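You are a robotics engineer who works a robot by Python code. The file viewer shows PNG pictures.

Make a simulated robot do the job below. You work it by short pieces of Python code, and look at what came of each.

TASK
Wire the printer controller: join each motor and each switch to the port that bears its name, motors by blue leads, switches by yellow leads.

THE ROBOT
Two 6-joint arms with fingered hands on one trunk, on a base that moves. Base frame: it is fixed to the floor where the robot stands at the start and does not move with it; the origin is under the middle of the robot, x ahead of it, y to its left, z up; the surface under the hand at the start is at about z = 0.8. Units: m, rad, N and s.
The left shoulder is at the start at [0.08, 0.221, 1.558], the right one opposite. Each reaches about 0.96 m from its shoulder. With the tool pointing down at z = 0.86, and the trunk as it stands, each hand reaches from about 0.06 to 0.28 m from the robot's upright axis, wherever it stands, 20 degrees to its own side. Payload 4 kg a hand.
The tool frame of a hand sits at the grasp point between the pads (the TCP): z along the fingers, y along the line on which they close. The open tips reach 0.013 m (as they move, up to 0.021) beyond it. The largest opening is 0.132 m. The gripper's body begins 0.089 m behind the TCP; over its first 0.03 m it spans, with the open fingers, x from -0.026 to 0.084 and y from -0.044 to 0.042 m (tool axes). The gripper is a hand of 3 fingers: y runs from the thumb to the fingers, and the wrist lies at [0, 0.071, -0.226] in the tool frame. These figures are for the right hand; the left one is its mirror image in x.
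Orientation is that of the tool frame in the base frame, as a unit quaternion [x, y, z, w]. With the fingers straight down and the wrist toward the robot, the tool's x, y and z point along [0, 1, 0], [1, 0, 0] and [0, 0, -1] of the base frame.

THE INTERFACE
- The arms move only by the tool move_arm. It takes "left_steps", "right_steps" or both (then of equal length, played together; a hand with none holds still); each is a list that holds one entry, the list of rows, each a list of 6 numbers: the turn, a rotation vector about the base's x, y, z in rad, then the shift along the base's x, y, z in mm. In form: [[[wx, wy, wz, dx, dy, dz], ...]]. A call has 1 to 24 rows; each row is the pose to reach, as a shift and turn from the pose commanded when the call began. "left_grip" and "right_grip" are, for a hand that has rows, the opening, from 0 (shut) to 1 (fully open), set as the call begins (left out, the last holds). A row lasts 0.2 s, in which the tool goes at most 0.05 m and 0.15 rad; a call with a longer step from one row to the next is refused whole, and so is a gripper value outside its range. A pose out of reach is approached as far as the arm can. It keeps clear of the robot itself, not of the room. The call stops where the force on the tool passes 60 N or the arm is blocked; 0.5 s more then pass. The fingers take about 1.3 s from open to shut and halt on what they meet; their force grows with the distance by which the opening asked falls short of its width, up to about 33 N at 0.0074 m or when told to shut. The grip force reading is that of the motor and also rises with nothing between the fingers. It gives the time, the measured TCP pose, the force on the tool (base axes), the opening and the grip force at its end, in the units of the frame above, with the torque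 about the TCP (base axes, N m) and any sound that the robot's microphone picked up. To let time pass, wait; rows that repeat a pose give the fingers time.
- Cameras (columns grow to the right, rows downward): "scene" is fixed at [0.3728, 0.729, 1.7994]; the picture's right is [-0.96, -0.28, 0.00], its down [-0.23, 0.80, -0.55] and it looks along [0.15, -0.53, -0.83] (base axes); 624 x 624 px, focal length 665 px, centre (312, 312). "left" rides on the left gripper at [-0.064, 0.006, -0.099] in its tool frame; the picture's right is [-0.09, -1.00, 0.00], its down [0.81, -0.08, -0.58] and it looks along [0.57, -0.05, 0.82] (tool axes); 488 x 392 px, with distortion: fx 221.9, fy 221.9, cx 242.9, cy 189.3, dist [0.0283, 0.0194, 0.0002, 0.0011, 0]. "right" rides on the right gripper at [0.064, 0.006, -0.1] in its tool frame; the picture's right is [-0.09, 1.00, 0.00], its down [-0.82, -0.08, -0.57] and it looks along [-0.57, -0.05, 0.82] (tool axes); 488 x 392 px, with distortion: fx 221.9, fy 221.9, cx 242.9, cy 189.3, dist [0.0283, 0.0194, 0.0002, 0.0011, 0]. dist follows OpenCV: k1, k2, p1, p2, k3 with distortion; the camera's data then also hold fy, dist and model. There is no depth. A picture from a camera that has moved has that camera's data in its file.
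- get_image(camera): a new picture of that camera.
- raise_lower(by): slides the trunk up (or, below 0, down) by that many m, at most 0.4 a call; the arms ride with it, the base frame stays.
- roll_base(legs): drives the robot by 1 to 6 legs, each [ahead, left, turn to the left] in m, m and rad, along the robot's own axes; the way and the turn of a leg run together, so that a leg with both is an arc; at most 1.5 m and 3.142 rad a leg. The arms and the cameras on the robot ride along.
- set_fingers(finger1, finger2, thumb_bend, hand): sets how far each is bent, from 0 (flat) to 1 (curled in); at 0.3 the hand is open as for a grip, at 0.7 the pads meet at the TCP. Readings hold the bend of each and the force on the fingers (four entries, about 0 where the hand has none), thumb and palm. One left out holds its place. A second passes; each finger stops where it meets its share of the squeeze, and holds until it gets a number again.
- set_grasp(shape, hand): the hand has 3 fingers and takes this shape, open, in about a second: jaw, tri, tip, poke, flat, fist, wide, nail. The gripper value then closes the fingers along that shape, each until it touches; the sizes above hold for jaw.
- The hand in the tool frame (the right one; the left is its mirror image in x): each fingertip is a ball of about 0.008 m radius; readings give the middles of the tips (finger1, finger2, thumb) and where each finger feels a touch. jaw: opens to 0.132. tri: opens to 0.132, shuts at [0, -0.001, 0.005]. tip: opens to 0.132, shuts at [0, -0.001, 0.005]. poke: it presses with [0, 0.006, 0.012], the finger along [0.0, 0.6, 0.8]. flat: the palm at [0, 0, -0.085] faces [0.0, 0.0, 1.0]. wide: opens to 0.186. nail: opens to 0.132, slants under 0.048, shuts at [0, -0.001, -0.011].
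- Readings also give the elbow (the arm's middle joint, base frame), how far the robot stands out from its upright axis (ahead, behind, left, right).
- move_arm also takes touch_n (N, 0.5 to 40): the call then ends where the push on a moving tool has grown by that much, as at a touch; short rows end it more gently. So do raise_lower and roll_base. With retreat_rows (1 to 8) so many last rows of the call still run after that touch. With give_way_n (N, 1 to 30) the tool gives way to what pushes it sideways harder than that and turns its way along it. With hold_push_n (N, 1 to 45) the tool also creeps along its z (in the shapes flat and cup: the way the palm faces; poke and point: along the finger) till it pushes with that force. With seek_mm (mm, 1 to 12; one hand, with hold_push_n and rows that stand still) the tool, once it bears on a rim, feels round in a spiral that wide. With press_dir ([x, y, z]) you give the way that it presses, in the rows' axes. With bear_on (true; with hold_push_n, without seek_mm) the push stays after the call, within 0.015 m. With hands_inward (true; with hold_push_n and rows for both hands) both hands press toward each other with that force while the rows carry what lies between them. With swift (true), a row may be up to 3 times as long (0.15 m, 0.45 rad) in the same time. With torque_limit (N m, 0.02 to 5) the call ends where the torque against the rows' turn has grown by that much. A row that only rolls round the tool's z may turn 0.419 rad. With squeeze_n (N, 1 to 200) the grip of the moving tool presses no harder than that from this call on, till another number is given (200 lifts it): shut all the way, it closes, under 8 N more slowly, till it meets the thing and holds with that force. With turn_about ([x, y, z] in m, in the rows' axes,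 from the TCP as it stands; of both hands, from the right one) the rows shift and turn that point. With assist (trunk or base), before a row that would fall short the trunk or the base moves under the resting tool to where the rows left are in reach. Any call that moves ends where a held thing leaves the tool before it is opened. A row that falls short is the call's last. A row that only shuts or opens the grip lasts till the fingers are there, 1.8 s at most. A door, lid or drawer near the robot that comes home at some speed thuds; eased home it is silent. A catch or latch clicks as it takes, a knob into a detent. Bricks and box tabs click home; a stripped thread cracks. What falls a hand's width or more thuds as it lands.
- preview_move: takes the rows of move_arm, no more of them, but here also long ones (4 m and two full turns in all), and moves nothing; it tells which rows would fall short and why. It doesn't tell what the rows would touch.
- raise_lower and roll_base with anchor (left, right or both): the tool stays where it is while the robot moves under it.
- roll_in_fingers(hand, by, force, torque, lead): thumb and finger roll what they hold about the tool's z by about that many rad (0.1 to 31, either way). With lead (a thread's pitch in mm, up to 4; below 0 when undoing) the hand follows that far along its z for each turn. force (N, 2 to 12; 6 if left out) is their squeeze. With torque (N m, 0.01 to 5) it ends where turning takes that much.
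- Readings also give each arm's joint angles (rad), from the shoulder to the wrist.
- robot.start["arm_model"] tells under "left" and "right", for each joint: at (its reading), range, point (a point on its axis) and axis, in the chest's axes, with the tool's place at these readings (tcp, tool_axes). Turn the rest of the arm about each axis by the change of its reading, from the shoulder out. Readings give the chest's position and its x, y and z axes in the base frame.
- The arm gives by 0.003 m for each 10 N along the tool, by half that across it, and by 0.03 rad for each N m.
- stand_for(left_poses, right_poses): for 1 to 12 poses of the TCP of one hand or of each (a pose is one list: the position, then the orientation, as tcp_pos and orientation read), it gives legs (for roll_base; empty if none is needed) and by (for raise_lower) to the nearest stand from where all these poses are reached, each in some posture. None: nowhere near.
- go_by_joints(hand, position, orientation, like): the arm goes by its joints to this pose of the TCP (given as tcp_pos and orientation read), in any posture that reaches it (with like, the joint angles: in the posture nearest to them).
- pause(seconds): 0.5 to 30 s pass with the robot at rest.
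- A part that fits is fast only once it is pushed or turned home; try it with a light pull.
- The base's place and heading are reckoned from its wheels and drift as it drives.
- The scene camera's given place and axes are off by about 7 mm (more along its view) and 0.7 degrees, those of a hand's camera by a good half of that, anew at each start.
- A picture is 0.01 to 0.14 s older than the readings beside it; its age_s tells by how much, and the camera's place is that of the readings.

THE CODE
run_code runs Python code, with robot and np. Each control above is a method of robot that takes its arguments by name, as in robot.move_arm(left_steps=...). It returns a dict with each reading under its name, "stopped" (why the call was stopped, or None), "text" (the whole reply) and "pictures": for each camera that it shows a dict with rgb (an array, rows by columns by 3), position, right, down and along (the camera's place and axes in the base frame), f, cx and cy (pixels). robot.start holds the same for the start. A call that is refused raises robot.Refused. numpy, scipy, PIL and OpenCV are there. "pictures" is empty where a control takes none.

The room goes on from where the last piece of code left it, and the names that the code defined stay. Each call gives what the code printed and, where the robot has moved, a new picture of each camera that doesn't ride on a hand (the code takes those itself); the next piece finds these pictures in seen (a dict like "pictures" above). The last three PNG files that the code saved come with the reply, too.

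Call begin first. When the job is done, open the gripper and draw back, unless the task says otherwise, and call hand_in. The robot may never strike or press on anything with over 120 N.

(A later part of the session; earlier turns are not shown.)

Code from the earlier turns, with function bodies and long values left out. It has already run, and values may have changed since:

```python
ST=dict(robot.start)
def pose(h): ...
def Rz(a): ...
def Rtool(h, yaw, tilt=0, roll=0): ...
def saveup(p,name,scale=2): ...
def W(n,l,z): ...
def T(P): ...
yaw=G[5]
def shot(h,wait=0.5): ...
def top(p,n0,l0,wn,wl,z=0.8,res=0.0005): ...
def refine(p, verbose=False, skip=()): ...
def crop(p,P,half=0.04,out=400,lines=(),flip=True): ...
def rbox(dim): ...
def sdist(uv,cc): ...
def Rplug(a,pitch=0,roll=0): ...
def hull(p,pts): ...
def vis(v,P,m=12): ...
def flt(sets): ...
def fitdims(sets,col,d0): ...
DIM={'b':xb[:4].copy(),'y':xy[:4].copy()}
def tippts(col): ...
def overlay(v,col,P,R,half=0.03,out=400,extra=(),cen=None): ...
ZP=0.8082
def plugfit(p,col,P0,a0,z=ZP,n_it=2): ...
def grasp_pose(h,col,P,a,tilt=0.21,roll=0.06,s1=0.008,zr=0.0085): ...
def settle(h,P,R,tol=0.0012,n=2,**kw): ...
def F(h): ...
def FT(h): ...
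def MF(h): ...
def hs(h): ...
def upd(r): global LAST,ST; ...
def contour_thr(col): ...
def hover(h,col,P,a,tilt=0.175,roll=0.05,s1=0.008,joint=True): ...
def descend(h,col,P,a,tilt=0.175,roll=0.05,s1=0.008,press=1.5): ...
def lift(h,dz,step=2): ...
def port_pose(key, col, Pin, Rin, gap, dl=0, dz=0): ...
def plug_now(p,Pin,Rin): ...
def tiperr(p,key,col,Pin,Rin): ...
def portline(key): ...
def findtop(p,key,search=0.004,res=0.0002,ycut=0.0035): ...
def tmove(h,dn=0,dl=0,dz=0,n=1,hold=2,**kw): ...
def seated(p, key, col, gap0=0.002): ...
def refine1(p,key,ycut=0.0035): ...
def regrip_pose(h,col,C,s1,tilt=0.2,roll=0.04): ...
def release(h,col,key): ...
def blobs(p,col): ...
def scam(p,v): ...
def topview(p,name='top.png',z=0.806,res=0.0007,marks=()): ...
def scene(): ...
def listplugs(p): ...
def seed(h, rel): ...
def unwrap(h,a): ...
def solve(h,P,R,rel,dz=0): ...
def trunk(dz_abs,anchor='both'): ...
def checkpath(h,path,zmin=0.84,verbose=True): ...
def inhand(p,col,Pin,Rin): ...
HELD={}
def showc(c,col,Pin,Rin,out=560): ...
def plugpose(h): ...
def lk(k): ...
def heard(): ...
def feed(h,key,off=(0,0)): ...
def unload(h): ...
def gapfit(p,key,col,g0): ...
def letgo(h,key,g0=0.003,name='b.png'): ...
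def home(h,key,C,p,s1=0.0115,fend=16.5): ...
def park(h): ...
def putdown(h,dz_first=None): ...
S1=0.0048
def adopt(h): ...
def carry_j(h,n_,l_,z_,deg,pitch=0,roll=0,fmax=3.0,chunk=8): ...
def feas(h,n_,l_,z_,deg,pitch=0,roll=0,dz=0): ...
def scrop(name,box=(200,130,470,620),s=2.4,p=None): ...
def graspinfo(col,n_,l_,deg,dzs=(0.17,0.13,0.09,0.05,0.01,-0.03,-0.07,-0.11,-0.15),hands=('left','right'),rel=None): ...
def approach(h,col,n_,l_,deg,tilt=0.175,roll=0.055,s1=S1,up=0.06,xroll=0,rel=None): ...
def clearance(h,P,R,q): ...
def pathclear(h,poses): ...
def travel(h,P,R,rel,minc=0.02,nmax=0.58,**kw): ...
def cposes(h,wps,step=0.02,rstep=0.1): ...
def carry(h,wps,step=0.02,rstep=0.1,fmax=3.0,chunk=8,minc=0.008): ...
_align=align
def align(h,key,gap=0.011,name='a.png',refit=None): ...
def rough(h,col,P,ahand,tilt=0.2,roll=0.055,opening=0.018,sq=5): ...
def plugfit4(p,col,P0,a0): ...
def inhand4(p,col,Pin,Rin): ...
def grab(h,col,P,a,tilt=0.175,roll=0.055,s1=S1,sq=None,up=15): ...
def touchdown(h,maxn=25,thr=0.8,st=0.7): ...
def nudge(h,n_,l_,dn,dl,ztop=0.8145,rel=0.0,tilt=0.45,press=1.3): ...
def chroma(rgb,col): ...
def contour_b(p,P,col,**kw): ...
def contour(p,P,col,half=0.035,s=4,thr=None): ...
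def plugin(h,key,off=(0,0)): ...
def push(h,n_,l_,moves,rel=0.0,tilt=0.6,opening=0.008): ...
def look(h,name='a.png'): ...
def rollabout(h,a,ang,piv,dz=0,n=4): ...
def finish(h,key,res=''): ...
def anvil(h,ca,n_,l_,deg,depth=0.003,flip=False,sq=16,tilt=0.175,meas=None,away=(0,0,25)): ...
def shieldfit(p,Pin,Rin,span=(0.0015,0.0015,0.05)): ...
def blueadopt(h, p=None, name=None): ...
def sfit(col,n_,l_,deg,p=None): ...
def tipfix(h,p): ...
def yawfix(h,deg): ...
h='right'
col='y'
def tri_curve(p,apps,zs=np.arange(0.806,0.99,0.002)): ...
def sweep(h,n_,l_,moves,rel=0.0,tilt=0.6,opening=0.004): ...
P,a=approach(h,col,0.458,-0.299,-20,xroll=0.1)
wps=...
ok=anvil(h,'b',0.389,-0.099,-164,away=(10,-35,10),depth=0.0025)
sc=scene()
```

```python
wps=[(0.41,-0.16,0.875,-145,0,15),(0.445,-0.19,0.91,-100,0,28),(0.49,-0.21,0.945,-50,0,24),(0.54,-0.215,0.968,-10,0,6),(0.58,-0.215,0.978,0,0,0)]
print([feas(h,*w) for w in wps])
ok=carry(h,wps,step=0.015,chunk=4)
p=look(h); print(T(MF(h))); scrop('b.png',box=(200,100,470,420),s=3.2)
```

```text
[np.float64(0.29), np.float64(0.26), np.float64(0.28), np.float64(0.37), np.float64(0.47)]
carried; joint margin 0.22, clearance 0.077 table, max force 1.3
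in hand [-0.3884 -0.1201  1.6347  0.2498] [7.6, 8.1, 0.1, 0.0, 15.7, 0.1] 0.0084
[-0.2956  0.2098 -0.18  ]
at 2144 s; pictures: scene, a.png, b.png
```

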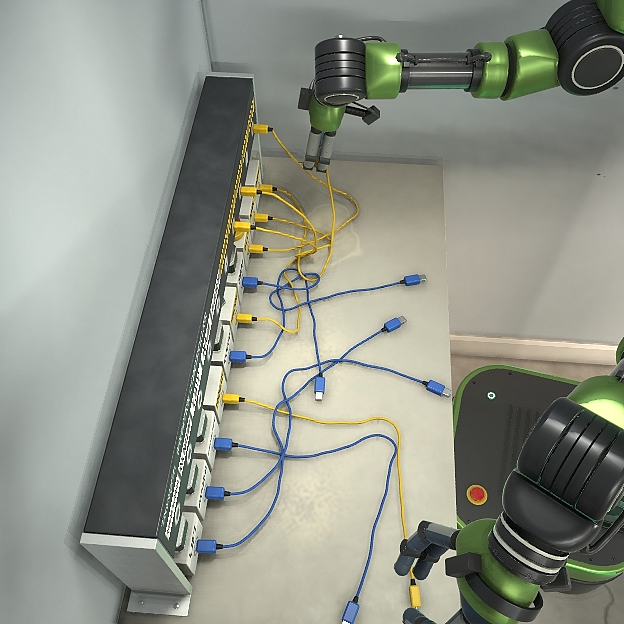

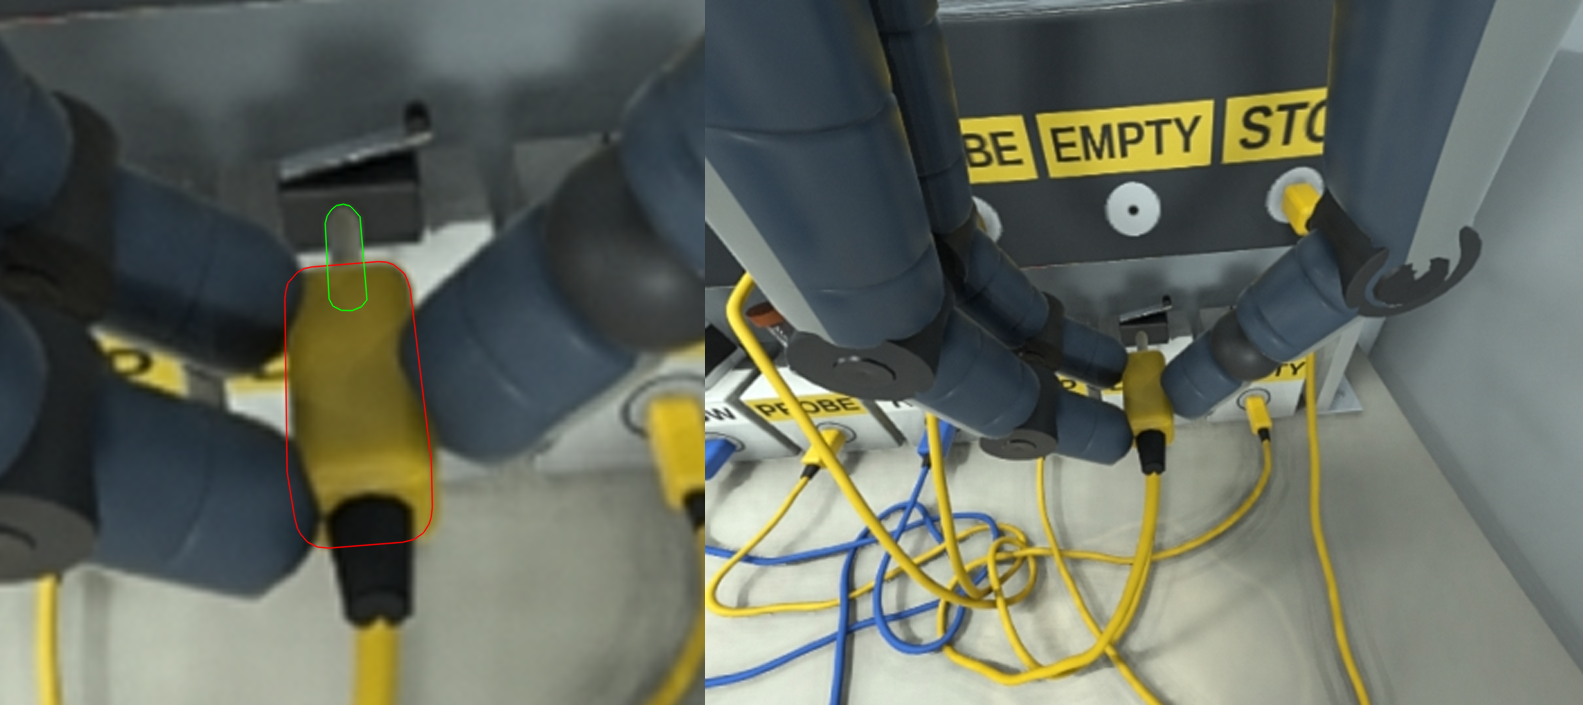

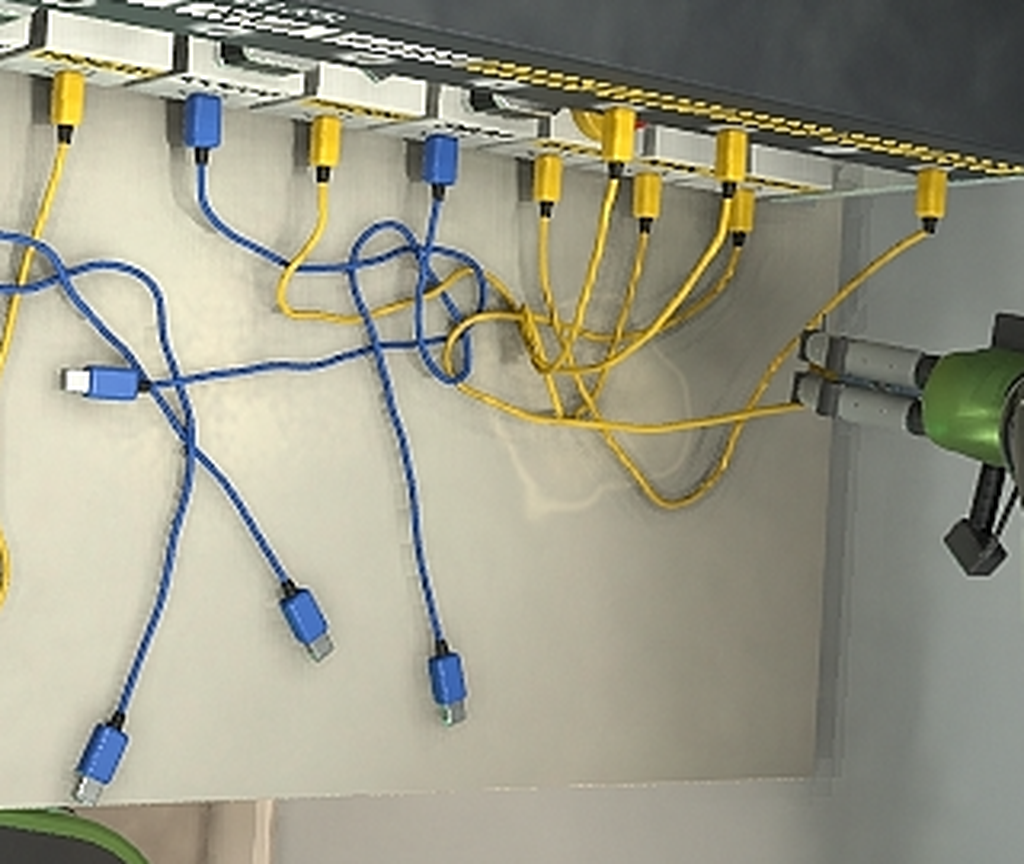

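```python
trunk(0.11,anchor='right')
ok=carry(h,[(0.64,-0.215,0.98,0,0,0)],step=0.012)
key=('U',8); p=_align(h,key); print(T(MF(h)))
```

```text
carried; joint margin 0.37, clearance 0.040 panel, max force 0.9
in-hand fit [-0.31 -0.54 -0.21  0.56] at pick [-0.   -0.   -0.    0.54]
tip [-10.8579   0.3464  -1.7691] [-0.4758  0.0536  0.0368] 0.9402515 [-0.0002  0.0001 -0.0002]
[-0.3044  0.0587 -0.2   ]
at 2149 s; pictures: scene, a.png
```

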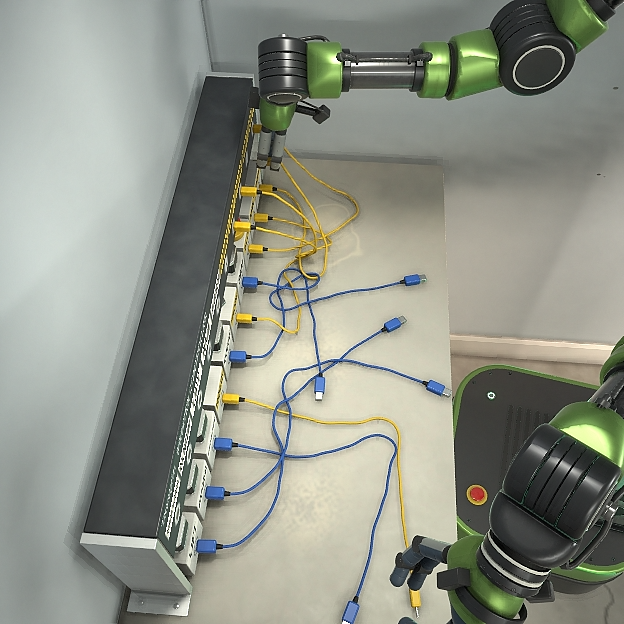

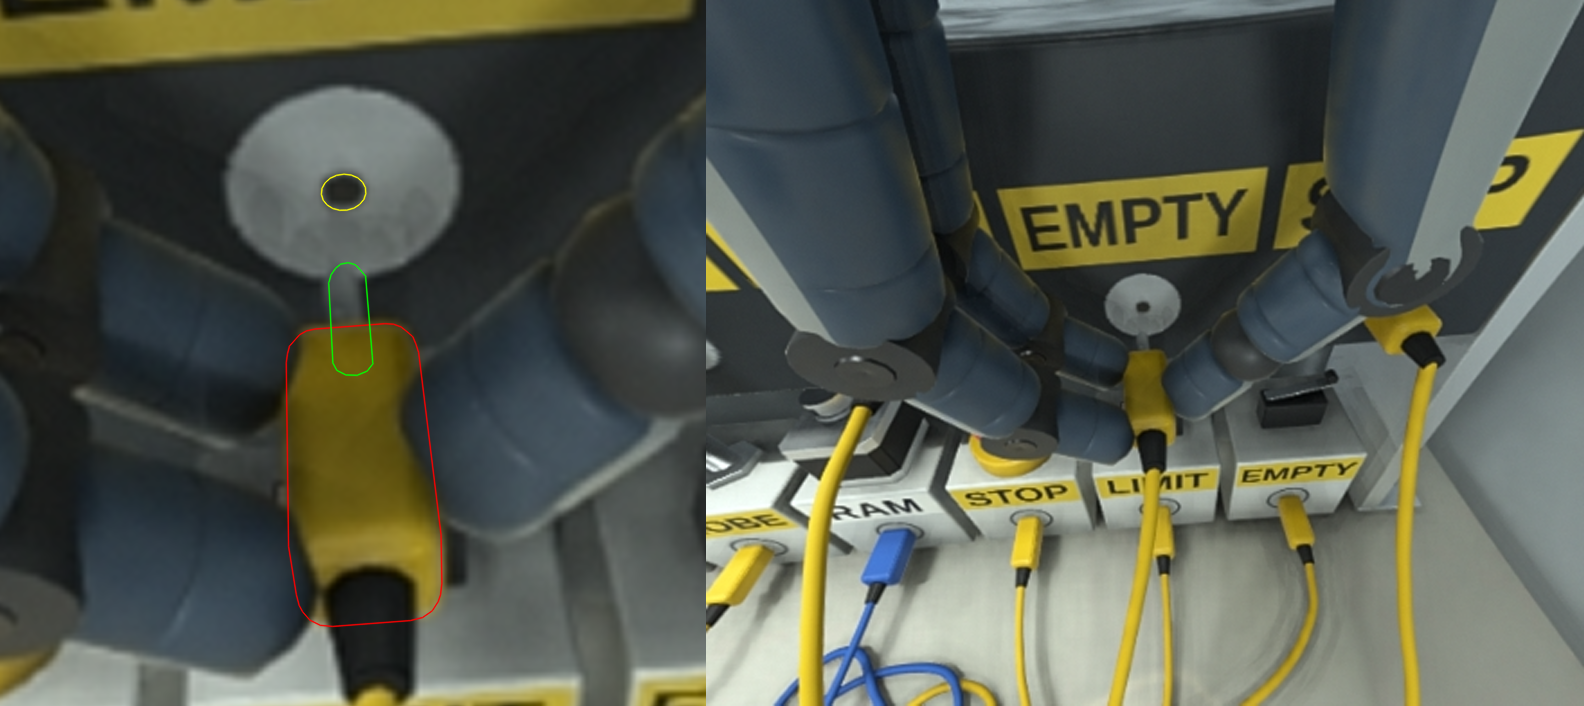

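```python
H=HELD[h]; H['Pin']=H['Pin']+H['Rin']@[0,0.0002,0]; H['Rin']=H['Rin']@Rz(np.radians(0.6))
r=plugin(h,key); print(r)
```

```text
tip [-8.4  0.1 -0.5] [0.2 0.  0.1] 0.9180035
tip [-5.6 -0.2 -0.8] 0.9058942
deep -1:-0.2 0:-0.1 1:0.1 2:0.8 3:0.4 4:1.6 5:3.1 6:3.2 7:3.8 8:3.0 9:4.2 10:5.2 11:6.4 12:6.8 13:7.9 14:9.0 tcp n 0.6787 [8.2, 8.7, 0.0, 0.1, 16.6, 0.1]
in hand now [-0.5 -0.1 -1.3  0.6]
gap,lat [4.8 0.5] 0.14 0.9795891
regrip corr [ 2.  -0.3  1.2]
[8.4, 8.8, 0.0, 0.0, 18.4, 0.0] [-0.1 -0.1 -0. ]
>>> heard: snap
snap 2.6 5.1 6.8 8.4 10.0 10.9 12.0 9.3* 9.3 9.6 13.5 15.0 16.2(-0.8,2.5) 18.0 tcp n 0.6751 [9.8, 9.7, 0.0, 0.0, 20.0, 0.1]
gap,lat [0.1 0.3] 0.17 0.95278215
True
at 2191 s; pictures: scene, b.png
```

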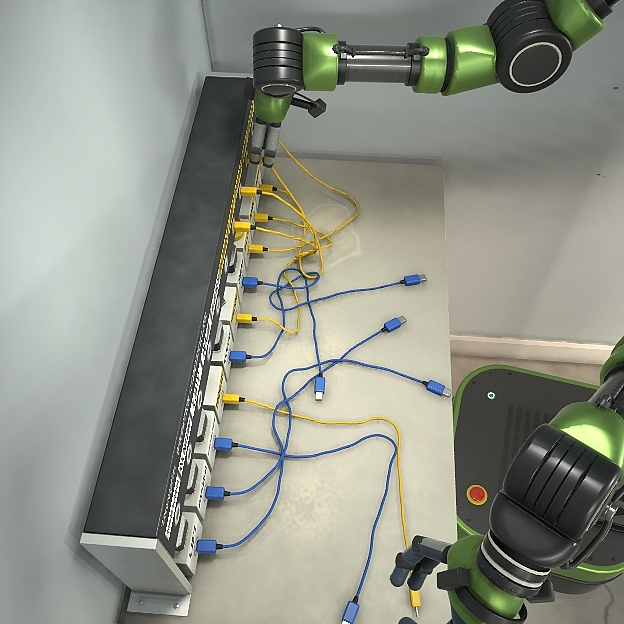

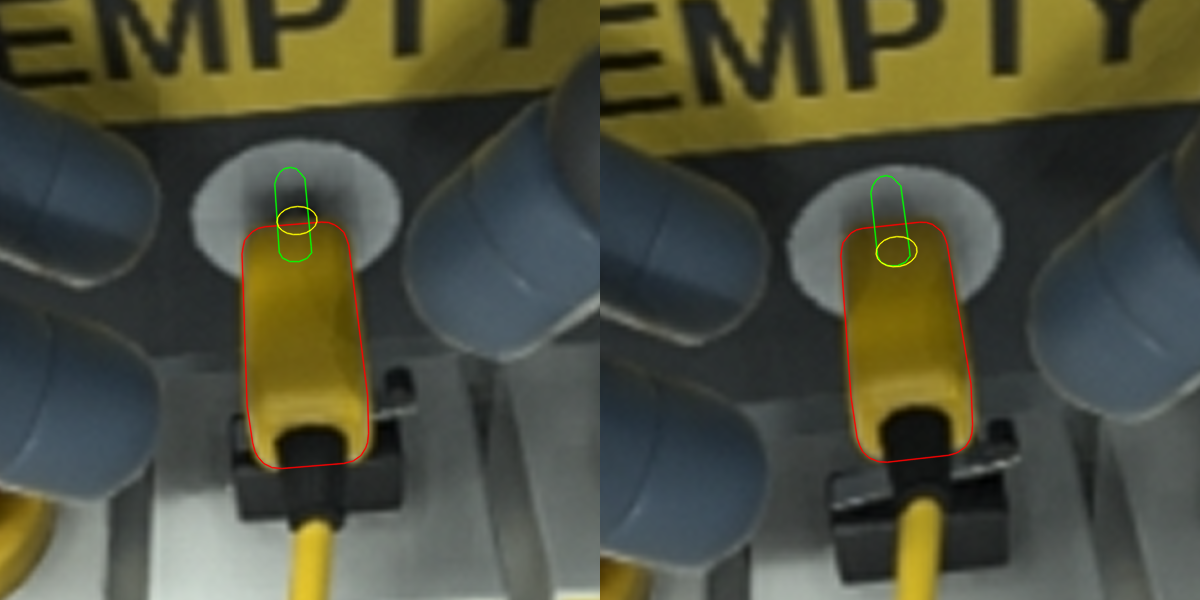

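```python
tmove(h,-25,0,25,n=3,hold=0); tmove(h,-70,-10,20,n=4,hold=0)
trunk(0.12,anchor=None)
travel(h,W(0.40,-0.30,1.12),Rtool('right',yaw+0.0,0.7),0.0)
sc=scene(); topview(sc); listplugs(sc)
mE=sfit('b',0.543,0.129,90)
graspinfo('b',0.543,0.129,90,dzs=(0.17,0.15,0.13,0.11,0.09),hands=('left',))
```

```text
b [[0.39, -0.1], [0.688, -0.071], [0.424, 0.0], [0.687, 0.086], [0.543, 0.128], [0.351, 0.119], [0.688, 0.245], [0.687, 0.324], [0.687, 0.403], [0.474, 0.474]]
y [[0.686, -0.305], [0.611, -0.248], [0.688, -0.229], [0.592, -0.213], [0.599, -0.173], [0.572, -0.168], [0.688, -0.15], [0.602, -0.14], [0.688, 0.008], [0.688, 0.166], [0.385, 0.45]]
scene fit [0.5434 0.1265] 91.1 0.16
b 0.543 0.129 90 l: [0.15] -0.01/0.13 q7 0.3; [0.13] 0.23/0.04 q7 0.3; [0.11] 0.13/-- q7 0.3; [0.09] 0.04/-- q7 0.3;
at 2196 s; pictures: scene, top.png
```

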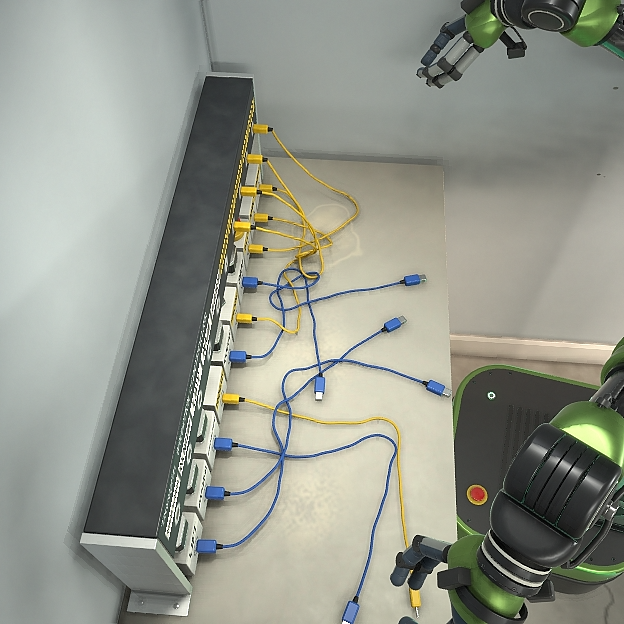

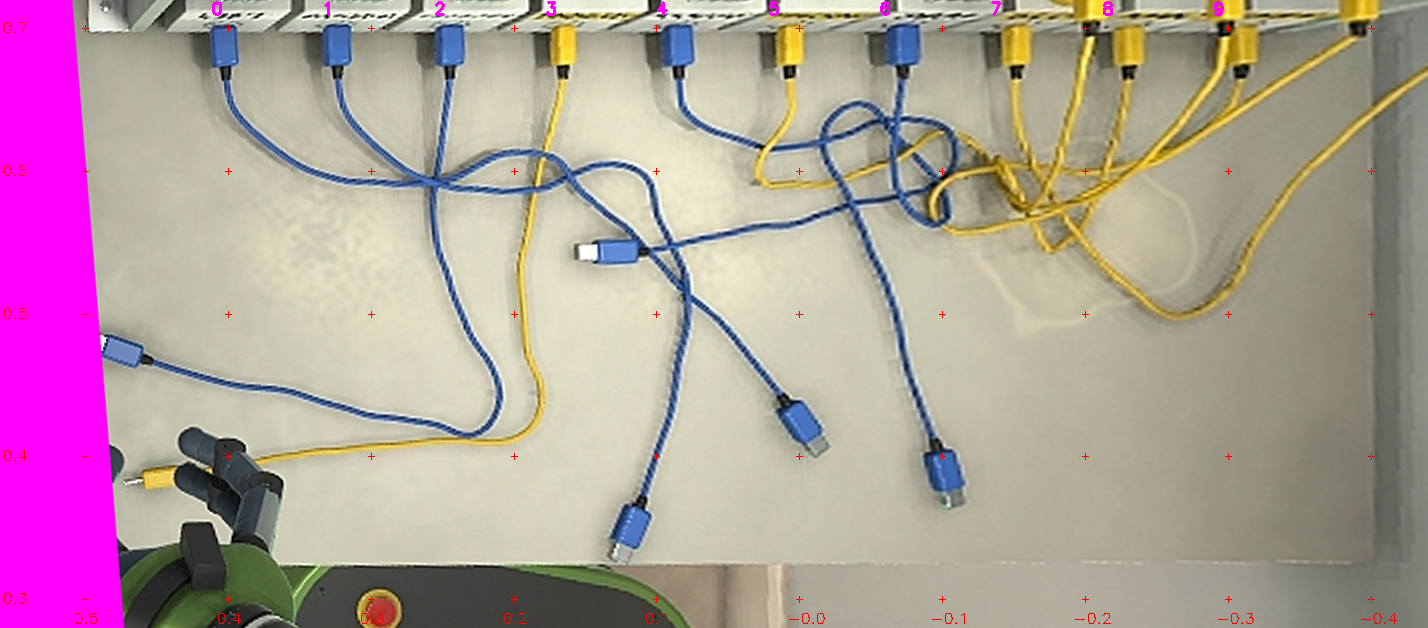

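```python
h='left'; col='b'
push('left',0.565,0.137,[(-20,0),(-22,-2)])
p=shot(h); saveup(p,'a.png')
P,a,e=plugfit(p,'b',W(0.515,0.125,ZP),yaw+np.radians(130)); print(T(P),np.degrees(a-yaw),e)
```

```text
touch z 0.8216 [3.0, 0.0, 0.0, 0.0, 0.1, 0.1] [[-0.0166, 0.0109, 0.0129], None, None]
z err -0.0008385334714989812
[0.4, 0.1, 0.0, 0.1, 0.0, 0.0]
[0.3, 0.0, 0.1, 0.0, 0.0, 0.0]
[0.5043 0.1208 0.8082] 122.2671601414777 0.445168966809419
at 2213 s; pictures: scene, a.png
```

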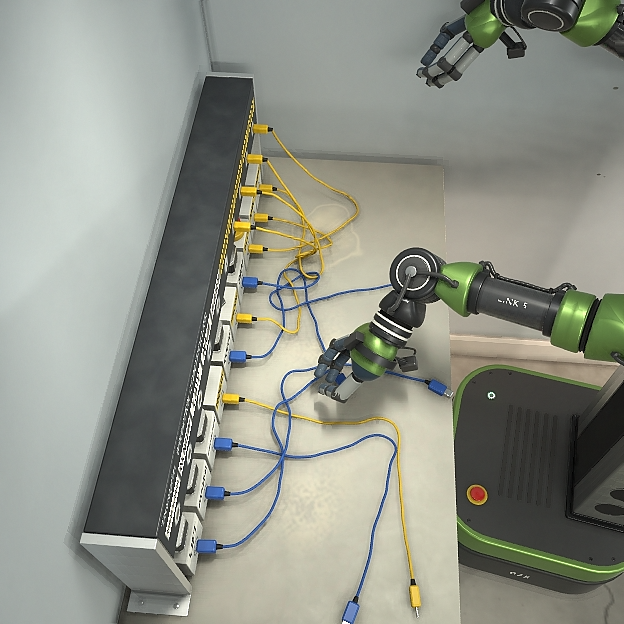

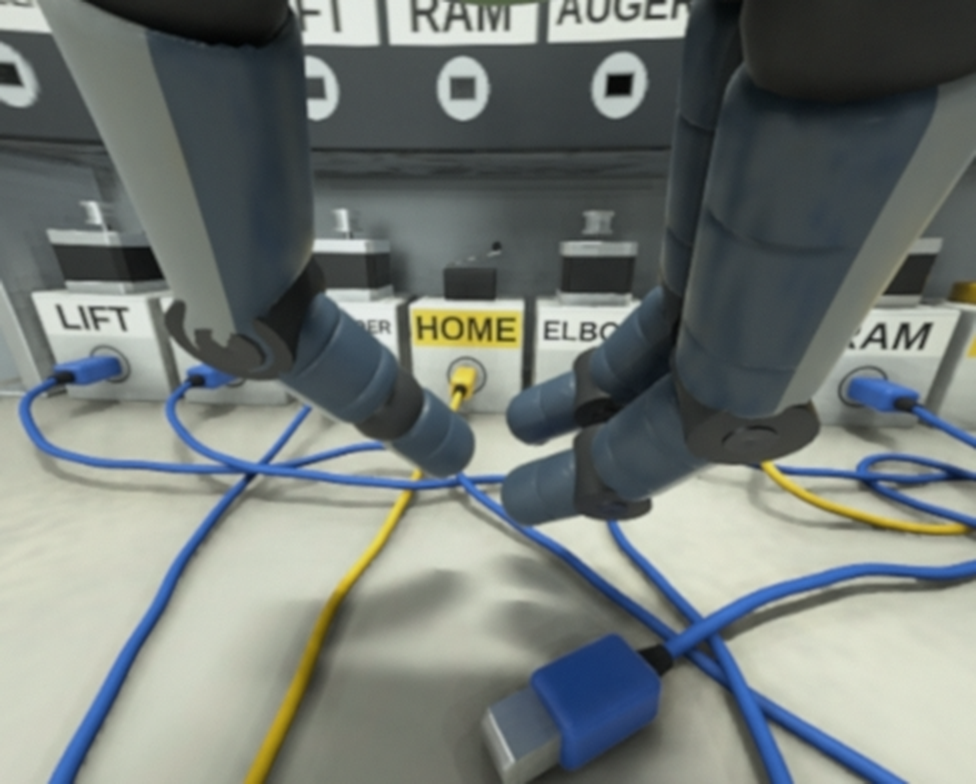

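```python
import inspect
sc=scene(); topview(sc); listplugs(sc)
```

```text
b [[0.688, -0.071], [0.687, 0.086], [0.51, 0.115], [0.348, 0.118], [0.687, 0.245], [0.687, 0.324], [0.687, 0.403], [0.474, 0.474]]
y [[0.686, -0.305], [0.644, -0.303], [0.608, -0.241], [0.688, -0.229], [0.586, -0.207], [0.598, -0.172], [0.572, -0.168], [0.688, -0.15], [0.601, -0.142], [0.688, 0.008], [0.688, 0.166], [0.386, 0.446]]
at 2213 s; pictures: top.png
```

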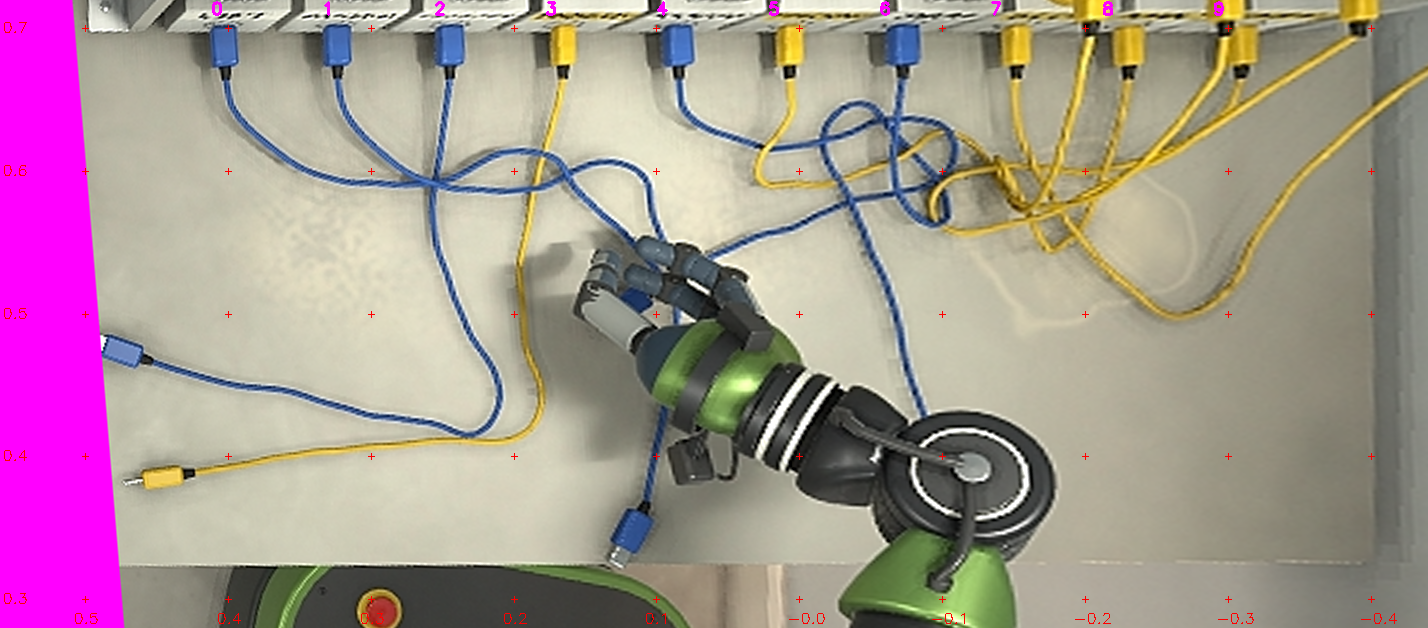

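```python
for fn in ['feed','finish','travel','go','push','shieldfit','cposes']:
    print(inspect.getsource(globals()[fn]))
print(DIM, ST['chest position'], T(pose('left')[0]))
```

```text
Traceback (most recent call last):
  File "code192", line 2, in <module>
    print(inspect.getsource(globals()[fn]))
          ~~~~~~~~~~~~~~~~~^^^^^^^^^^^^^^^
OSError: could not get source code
at 2213 s; pictures: none, as the robot has not moved
```

```python
print(ST['chest position'], T(pose('left')[0]))
h='left'; col='b'
lift(h,40,8)
sc=scene()
graspinfo('b',0.504,0.121,122,hands=('left',))
graspinfo('b',0.424,0.0,220,hands=('left',),rel=220)
graspinfo('b',0.351,0.119,155,hands=('left',))
graspinfo('b',0.390,-0.100,196,hands=('left',),rel=196)
topview(sc)
```

```text
[0.0016, 0.0015, 1.5232] [0.5316 0.1485 0.8586]
b 0.504 0.121 122 l: [0.17] 0.20/0.22 q7 0.7; [0.13] 0.22/0.07 q7 0.8; [0.09] 0.07/-- q7 0.8;
b 0.424 0.0 220 l: [0.17] 0.63/0.53 q7 2.4; [0.13] 0.53/0.45 q7 2.5; [0.09] 0.45/0.38 q7 2.6; [0.05] 0.38/0.33 q7 2.6; [0.01] 0.33/0.28 q7 2.7; [-0.03] 0.28/0.23 q7 2.7; [-0.07] 0.23/0.18 q7 2.8; [-0.11] 0.18/0.13 q7 2.8; [-0.15] 0.13/0.08 q7 2.9;
b 0.351 0.119 155 l: [0.17] 0.45/0.35 q7 1.2; [0.13] 0.35/0.25 q7 1.3; [0.09] 0.25/0.15 q7 1.4; [0.05] 0.15/0.06 q7 1.4; [0.01] 0.06/-- q7 1.5;
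b 0.39 -0.1 196 l: [0.17] 0.76/0.70 q7 2.2; [0.13] 0.70/0.62 q7 2.3; [0.09] 0.62/0.54 q7 2.4; [0.05] 0.54/0.48 q7 2.5; [0.01] 0.48/0.42 q7 2.5; [-0.03] 0.42/0.37 q7 2.6; [-0.07] 0.37/0.31 q7 2.6; [-0.11] 0.31/0.26 q7 2.7; [-0.15] 0.26/0.20 q7 2.7;
at 2214 s; pictures: scene, top.png
```

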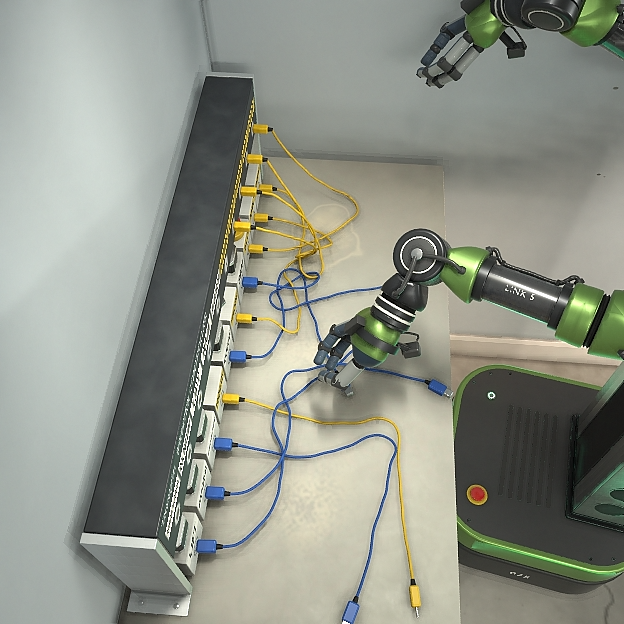

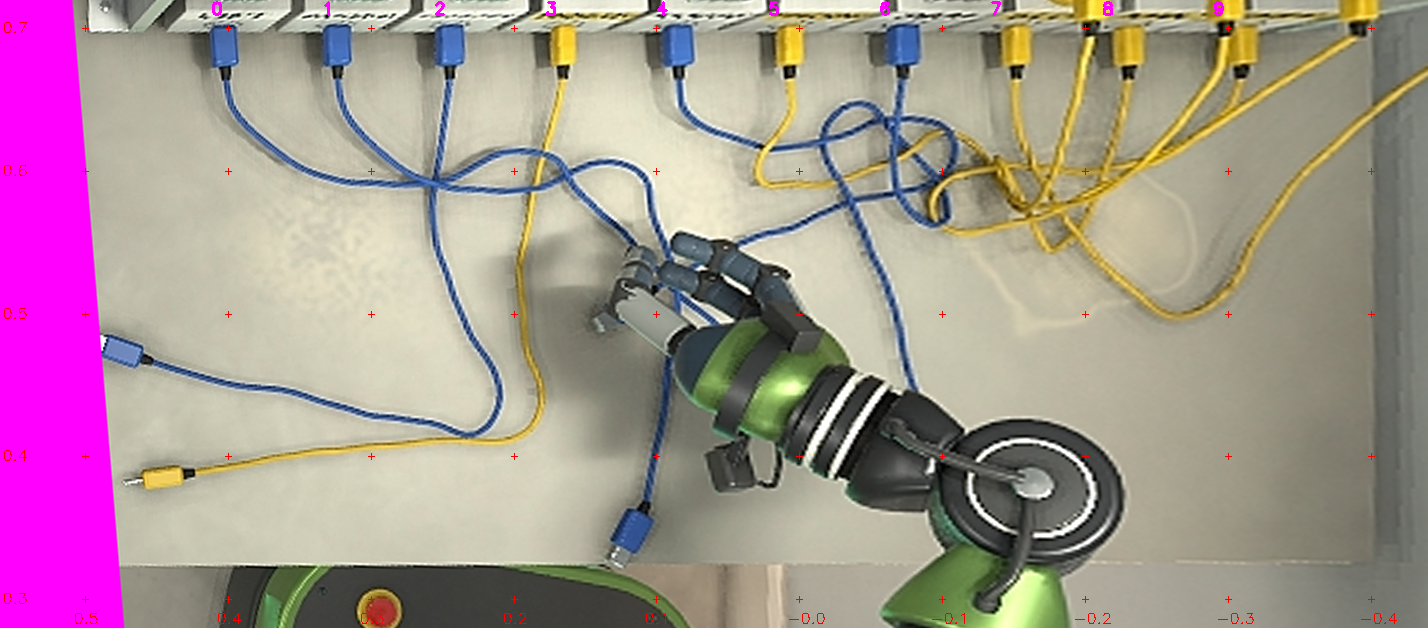

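```python
trunk(0.16,anchor=None); print(ST['chest position'], T(pose('left')[0]))
P,a=approach(h,'b',0.504,0.121,122,xroll=0.15)
print(T(P),np.degrees(a-yaw),ST['chest position'])
```

```text
[0.0021, 0.0008, 1.5686] [0.5334 0.1459 0.9466]
plug [0.5054 0.1211 0.8082] 121.5 0.2
plug [0.5066 0.121  0.8082] 121.14729359398933 0.22435199825847008
[0.5066 0.121  0.8082] 121.14729359398933 [0.003, -0.0004, 1.5691]
at 2223 s; pictures: scene, a.png
```

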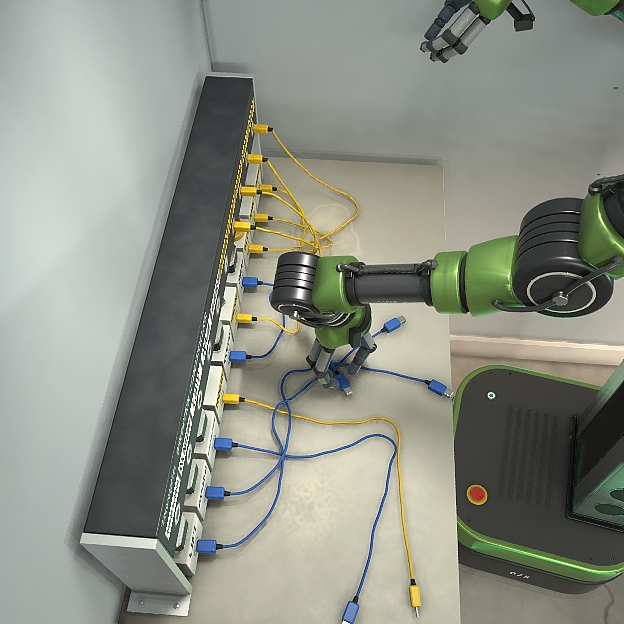

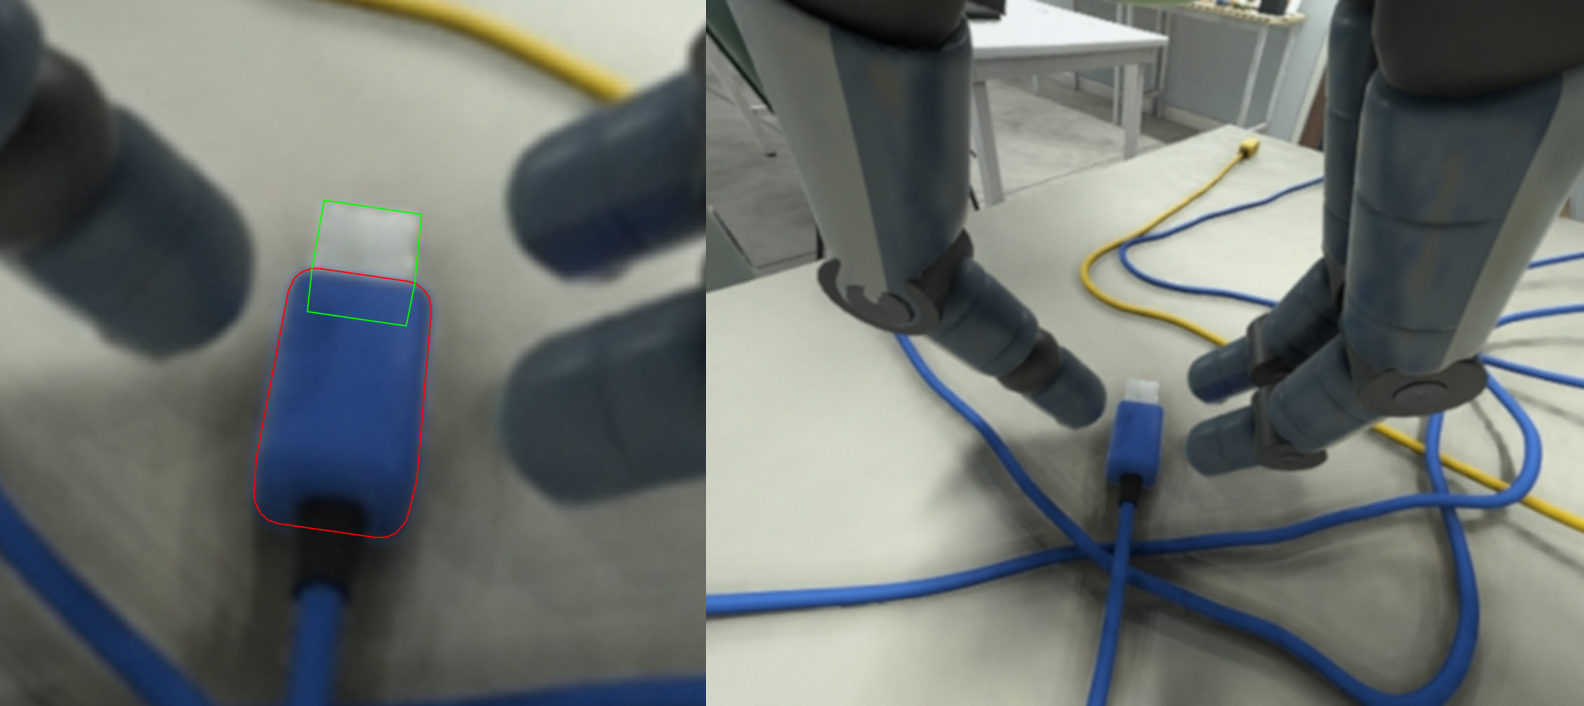

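```python
ok=grab(h,'b',P,a,up=20); print(ok)
```

```text
down: z-err -0.1 [0.3, 0.0, 0.1, 0.1, 2.1, 0.0] [None, None, [-0.0049, -0.0234, 0.0151]]
Pin [ 1.7753 -1.2904  8.7966] off [-0.1624  0.0127 -0.3536] dyaw 0.7 pitch 2.1 0.14
Pin [ 1.7666 -1.241   8.752 ] pitch 1.9 [0.0, 0.1, 0.0, 0.0, 2.1, 0.1]
0.0123 [2.8, 3.3, 0.0, 0.0, 6.1, 0.1] [[-0.0125, 0.0085, 0.0057], [0.0107, 0.0072, 0.006], [0.0001, -0.0091, 0.0042]]
moved in hand [-1.0088 -0.7905 -1.8498 -8.5752  0.2734]
True
at 2235 s; pictures: scene, b.png
```

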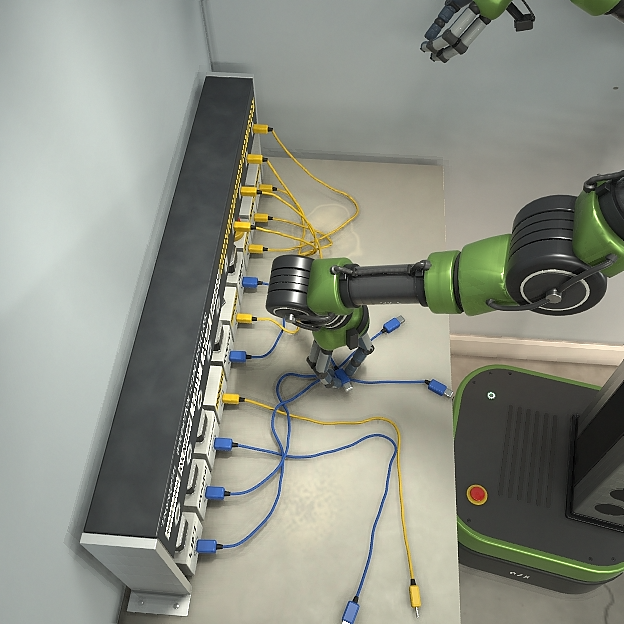

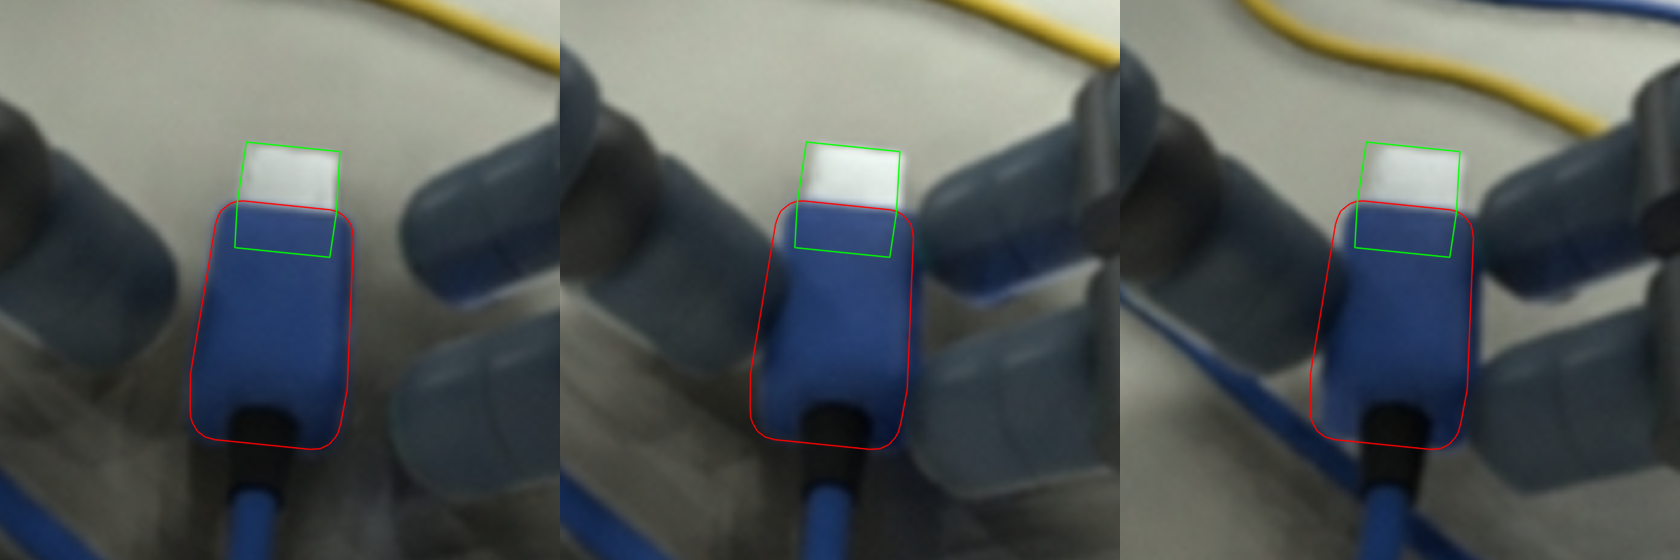

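```python
adopt(h); p=look(h); sc=scene(); scrop('b.png',(250,280,480,460),5)
```

```text
in hand [ 0.6343 -0.298   1.6496  0.3954] [2.6, 4.0, 0.0, 0.1, 6.6, 0.0] 0.0132
at 2235 s; pictures: scene, a.png, b.png
```

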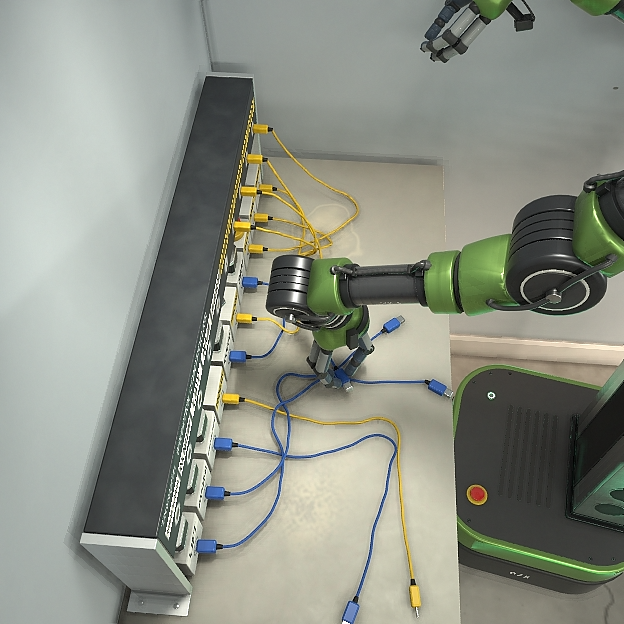

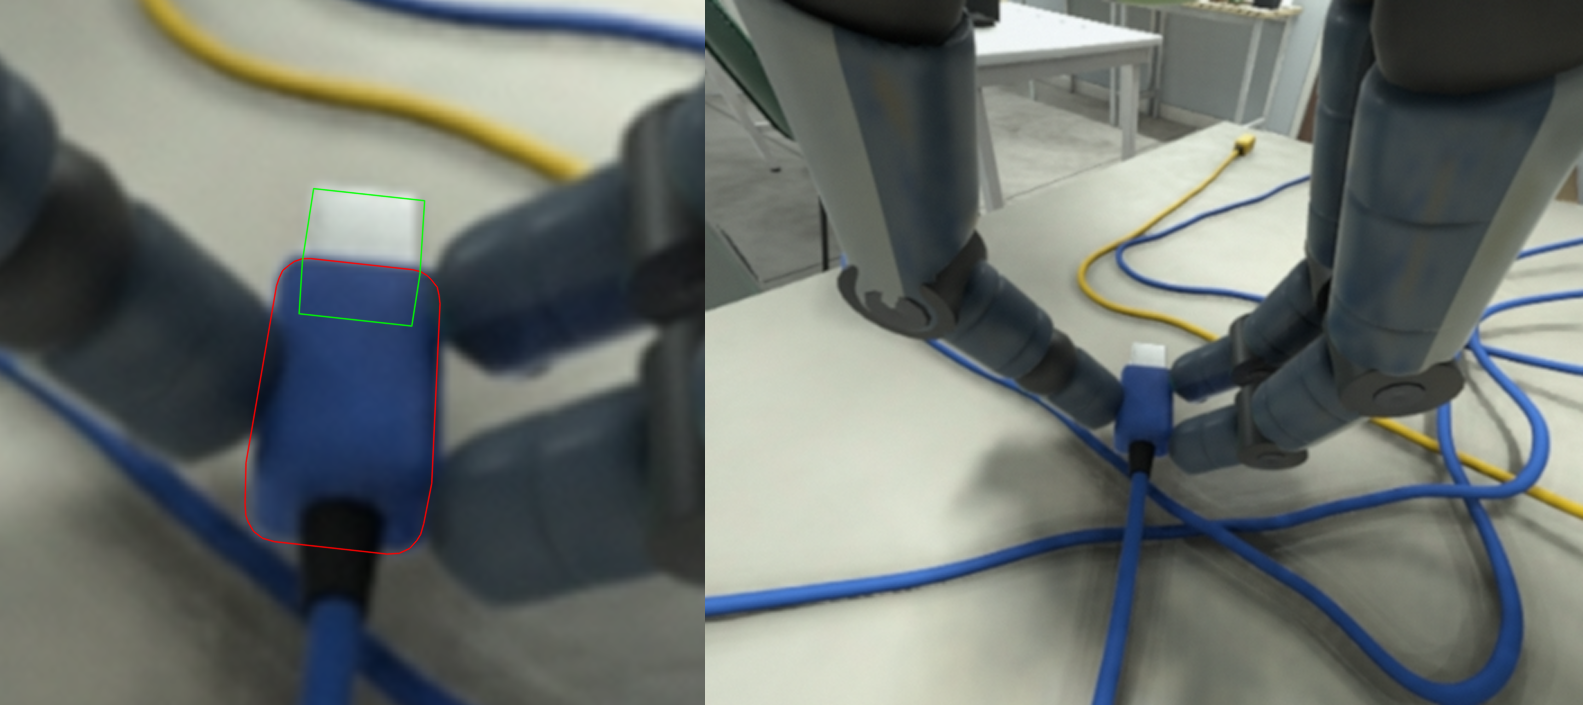

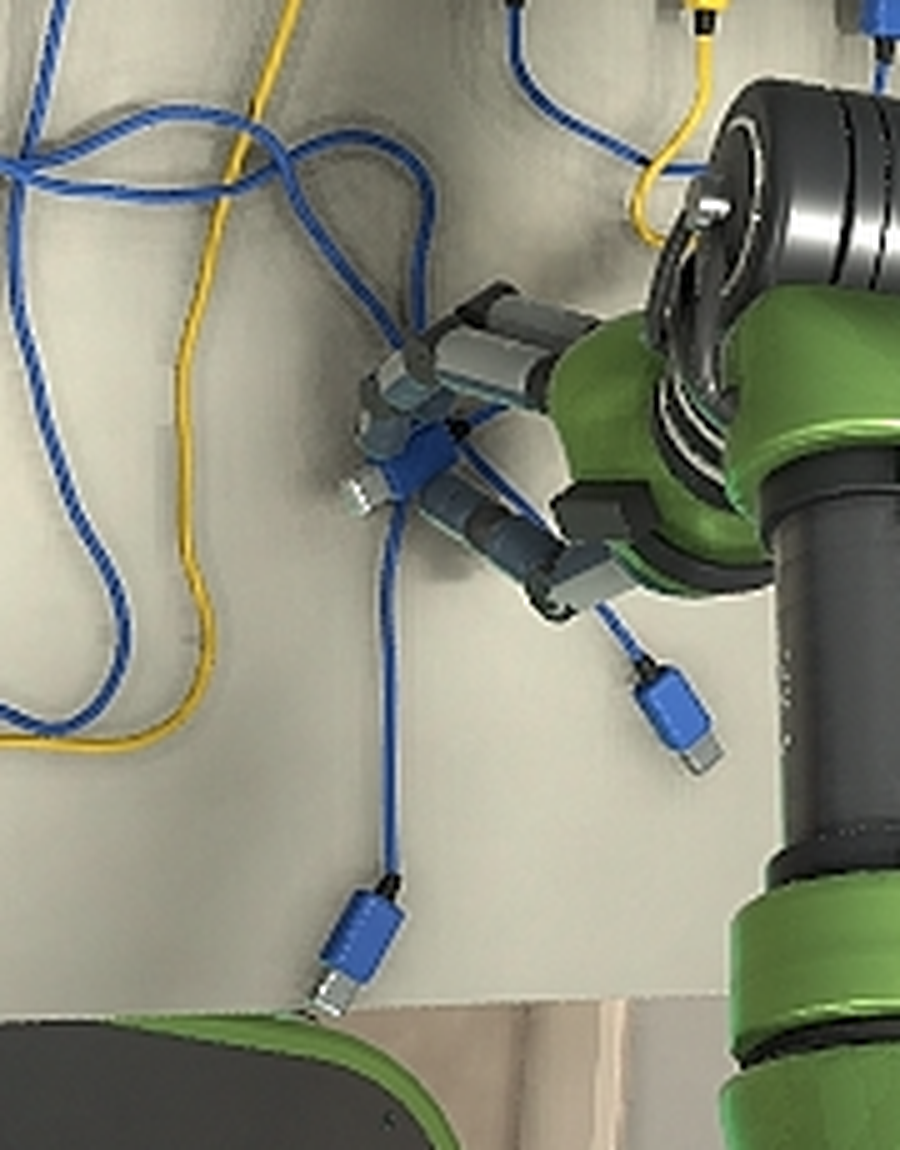

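```python
m=sfit('b',0.424,0.0,220)
print(T(plugpose(h)[0]), HELD[h].get('rel'))
ok=carry(h,[(0.49,0.09,0.835,150,0,0),(0.46,0.04,0.84,195,0,0)],step=0.012,chunk=5)
p=look(h)
```

```text
scene fit [0.4262 0.0022] 222.9 0.35
[0.5065 0.1227 0.8275] None
carried; joint margin 0.27, clearance 0.061 panel, max force 0.9
in hand [ 0.9564 -0.1778 -0.5646  0.4349] [2.7, 3.9, 0.1, 0.0, 6.7, 0.1] 0.0134
at 2240 s; pictures: scene, a.png
```

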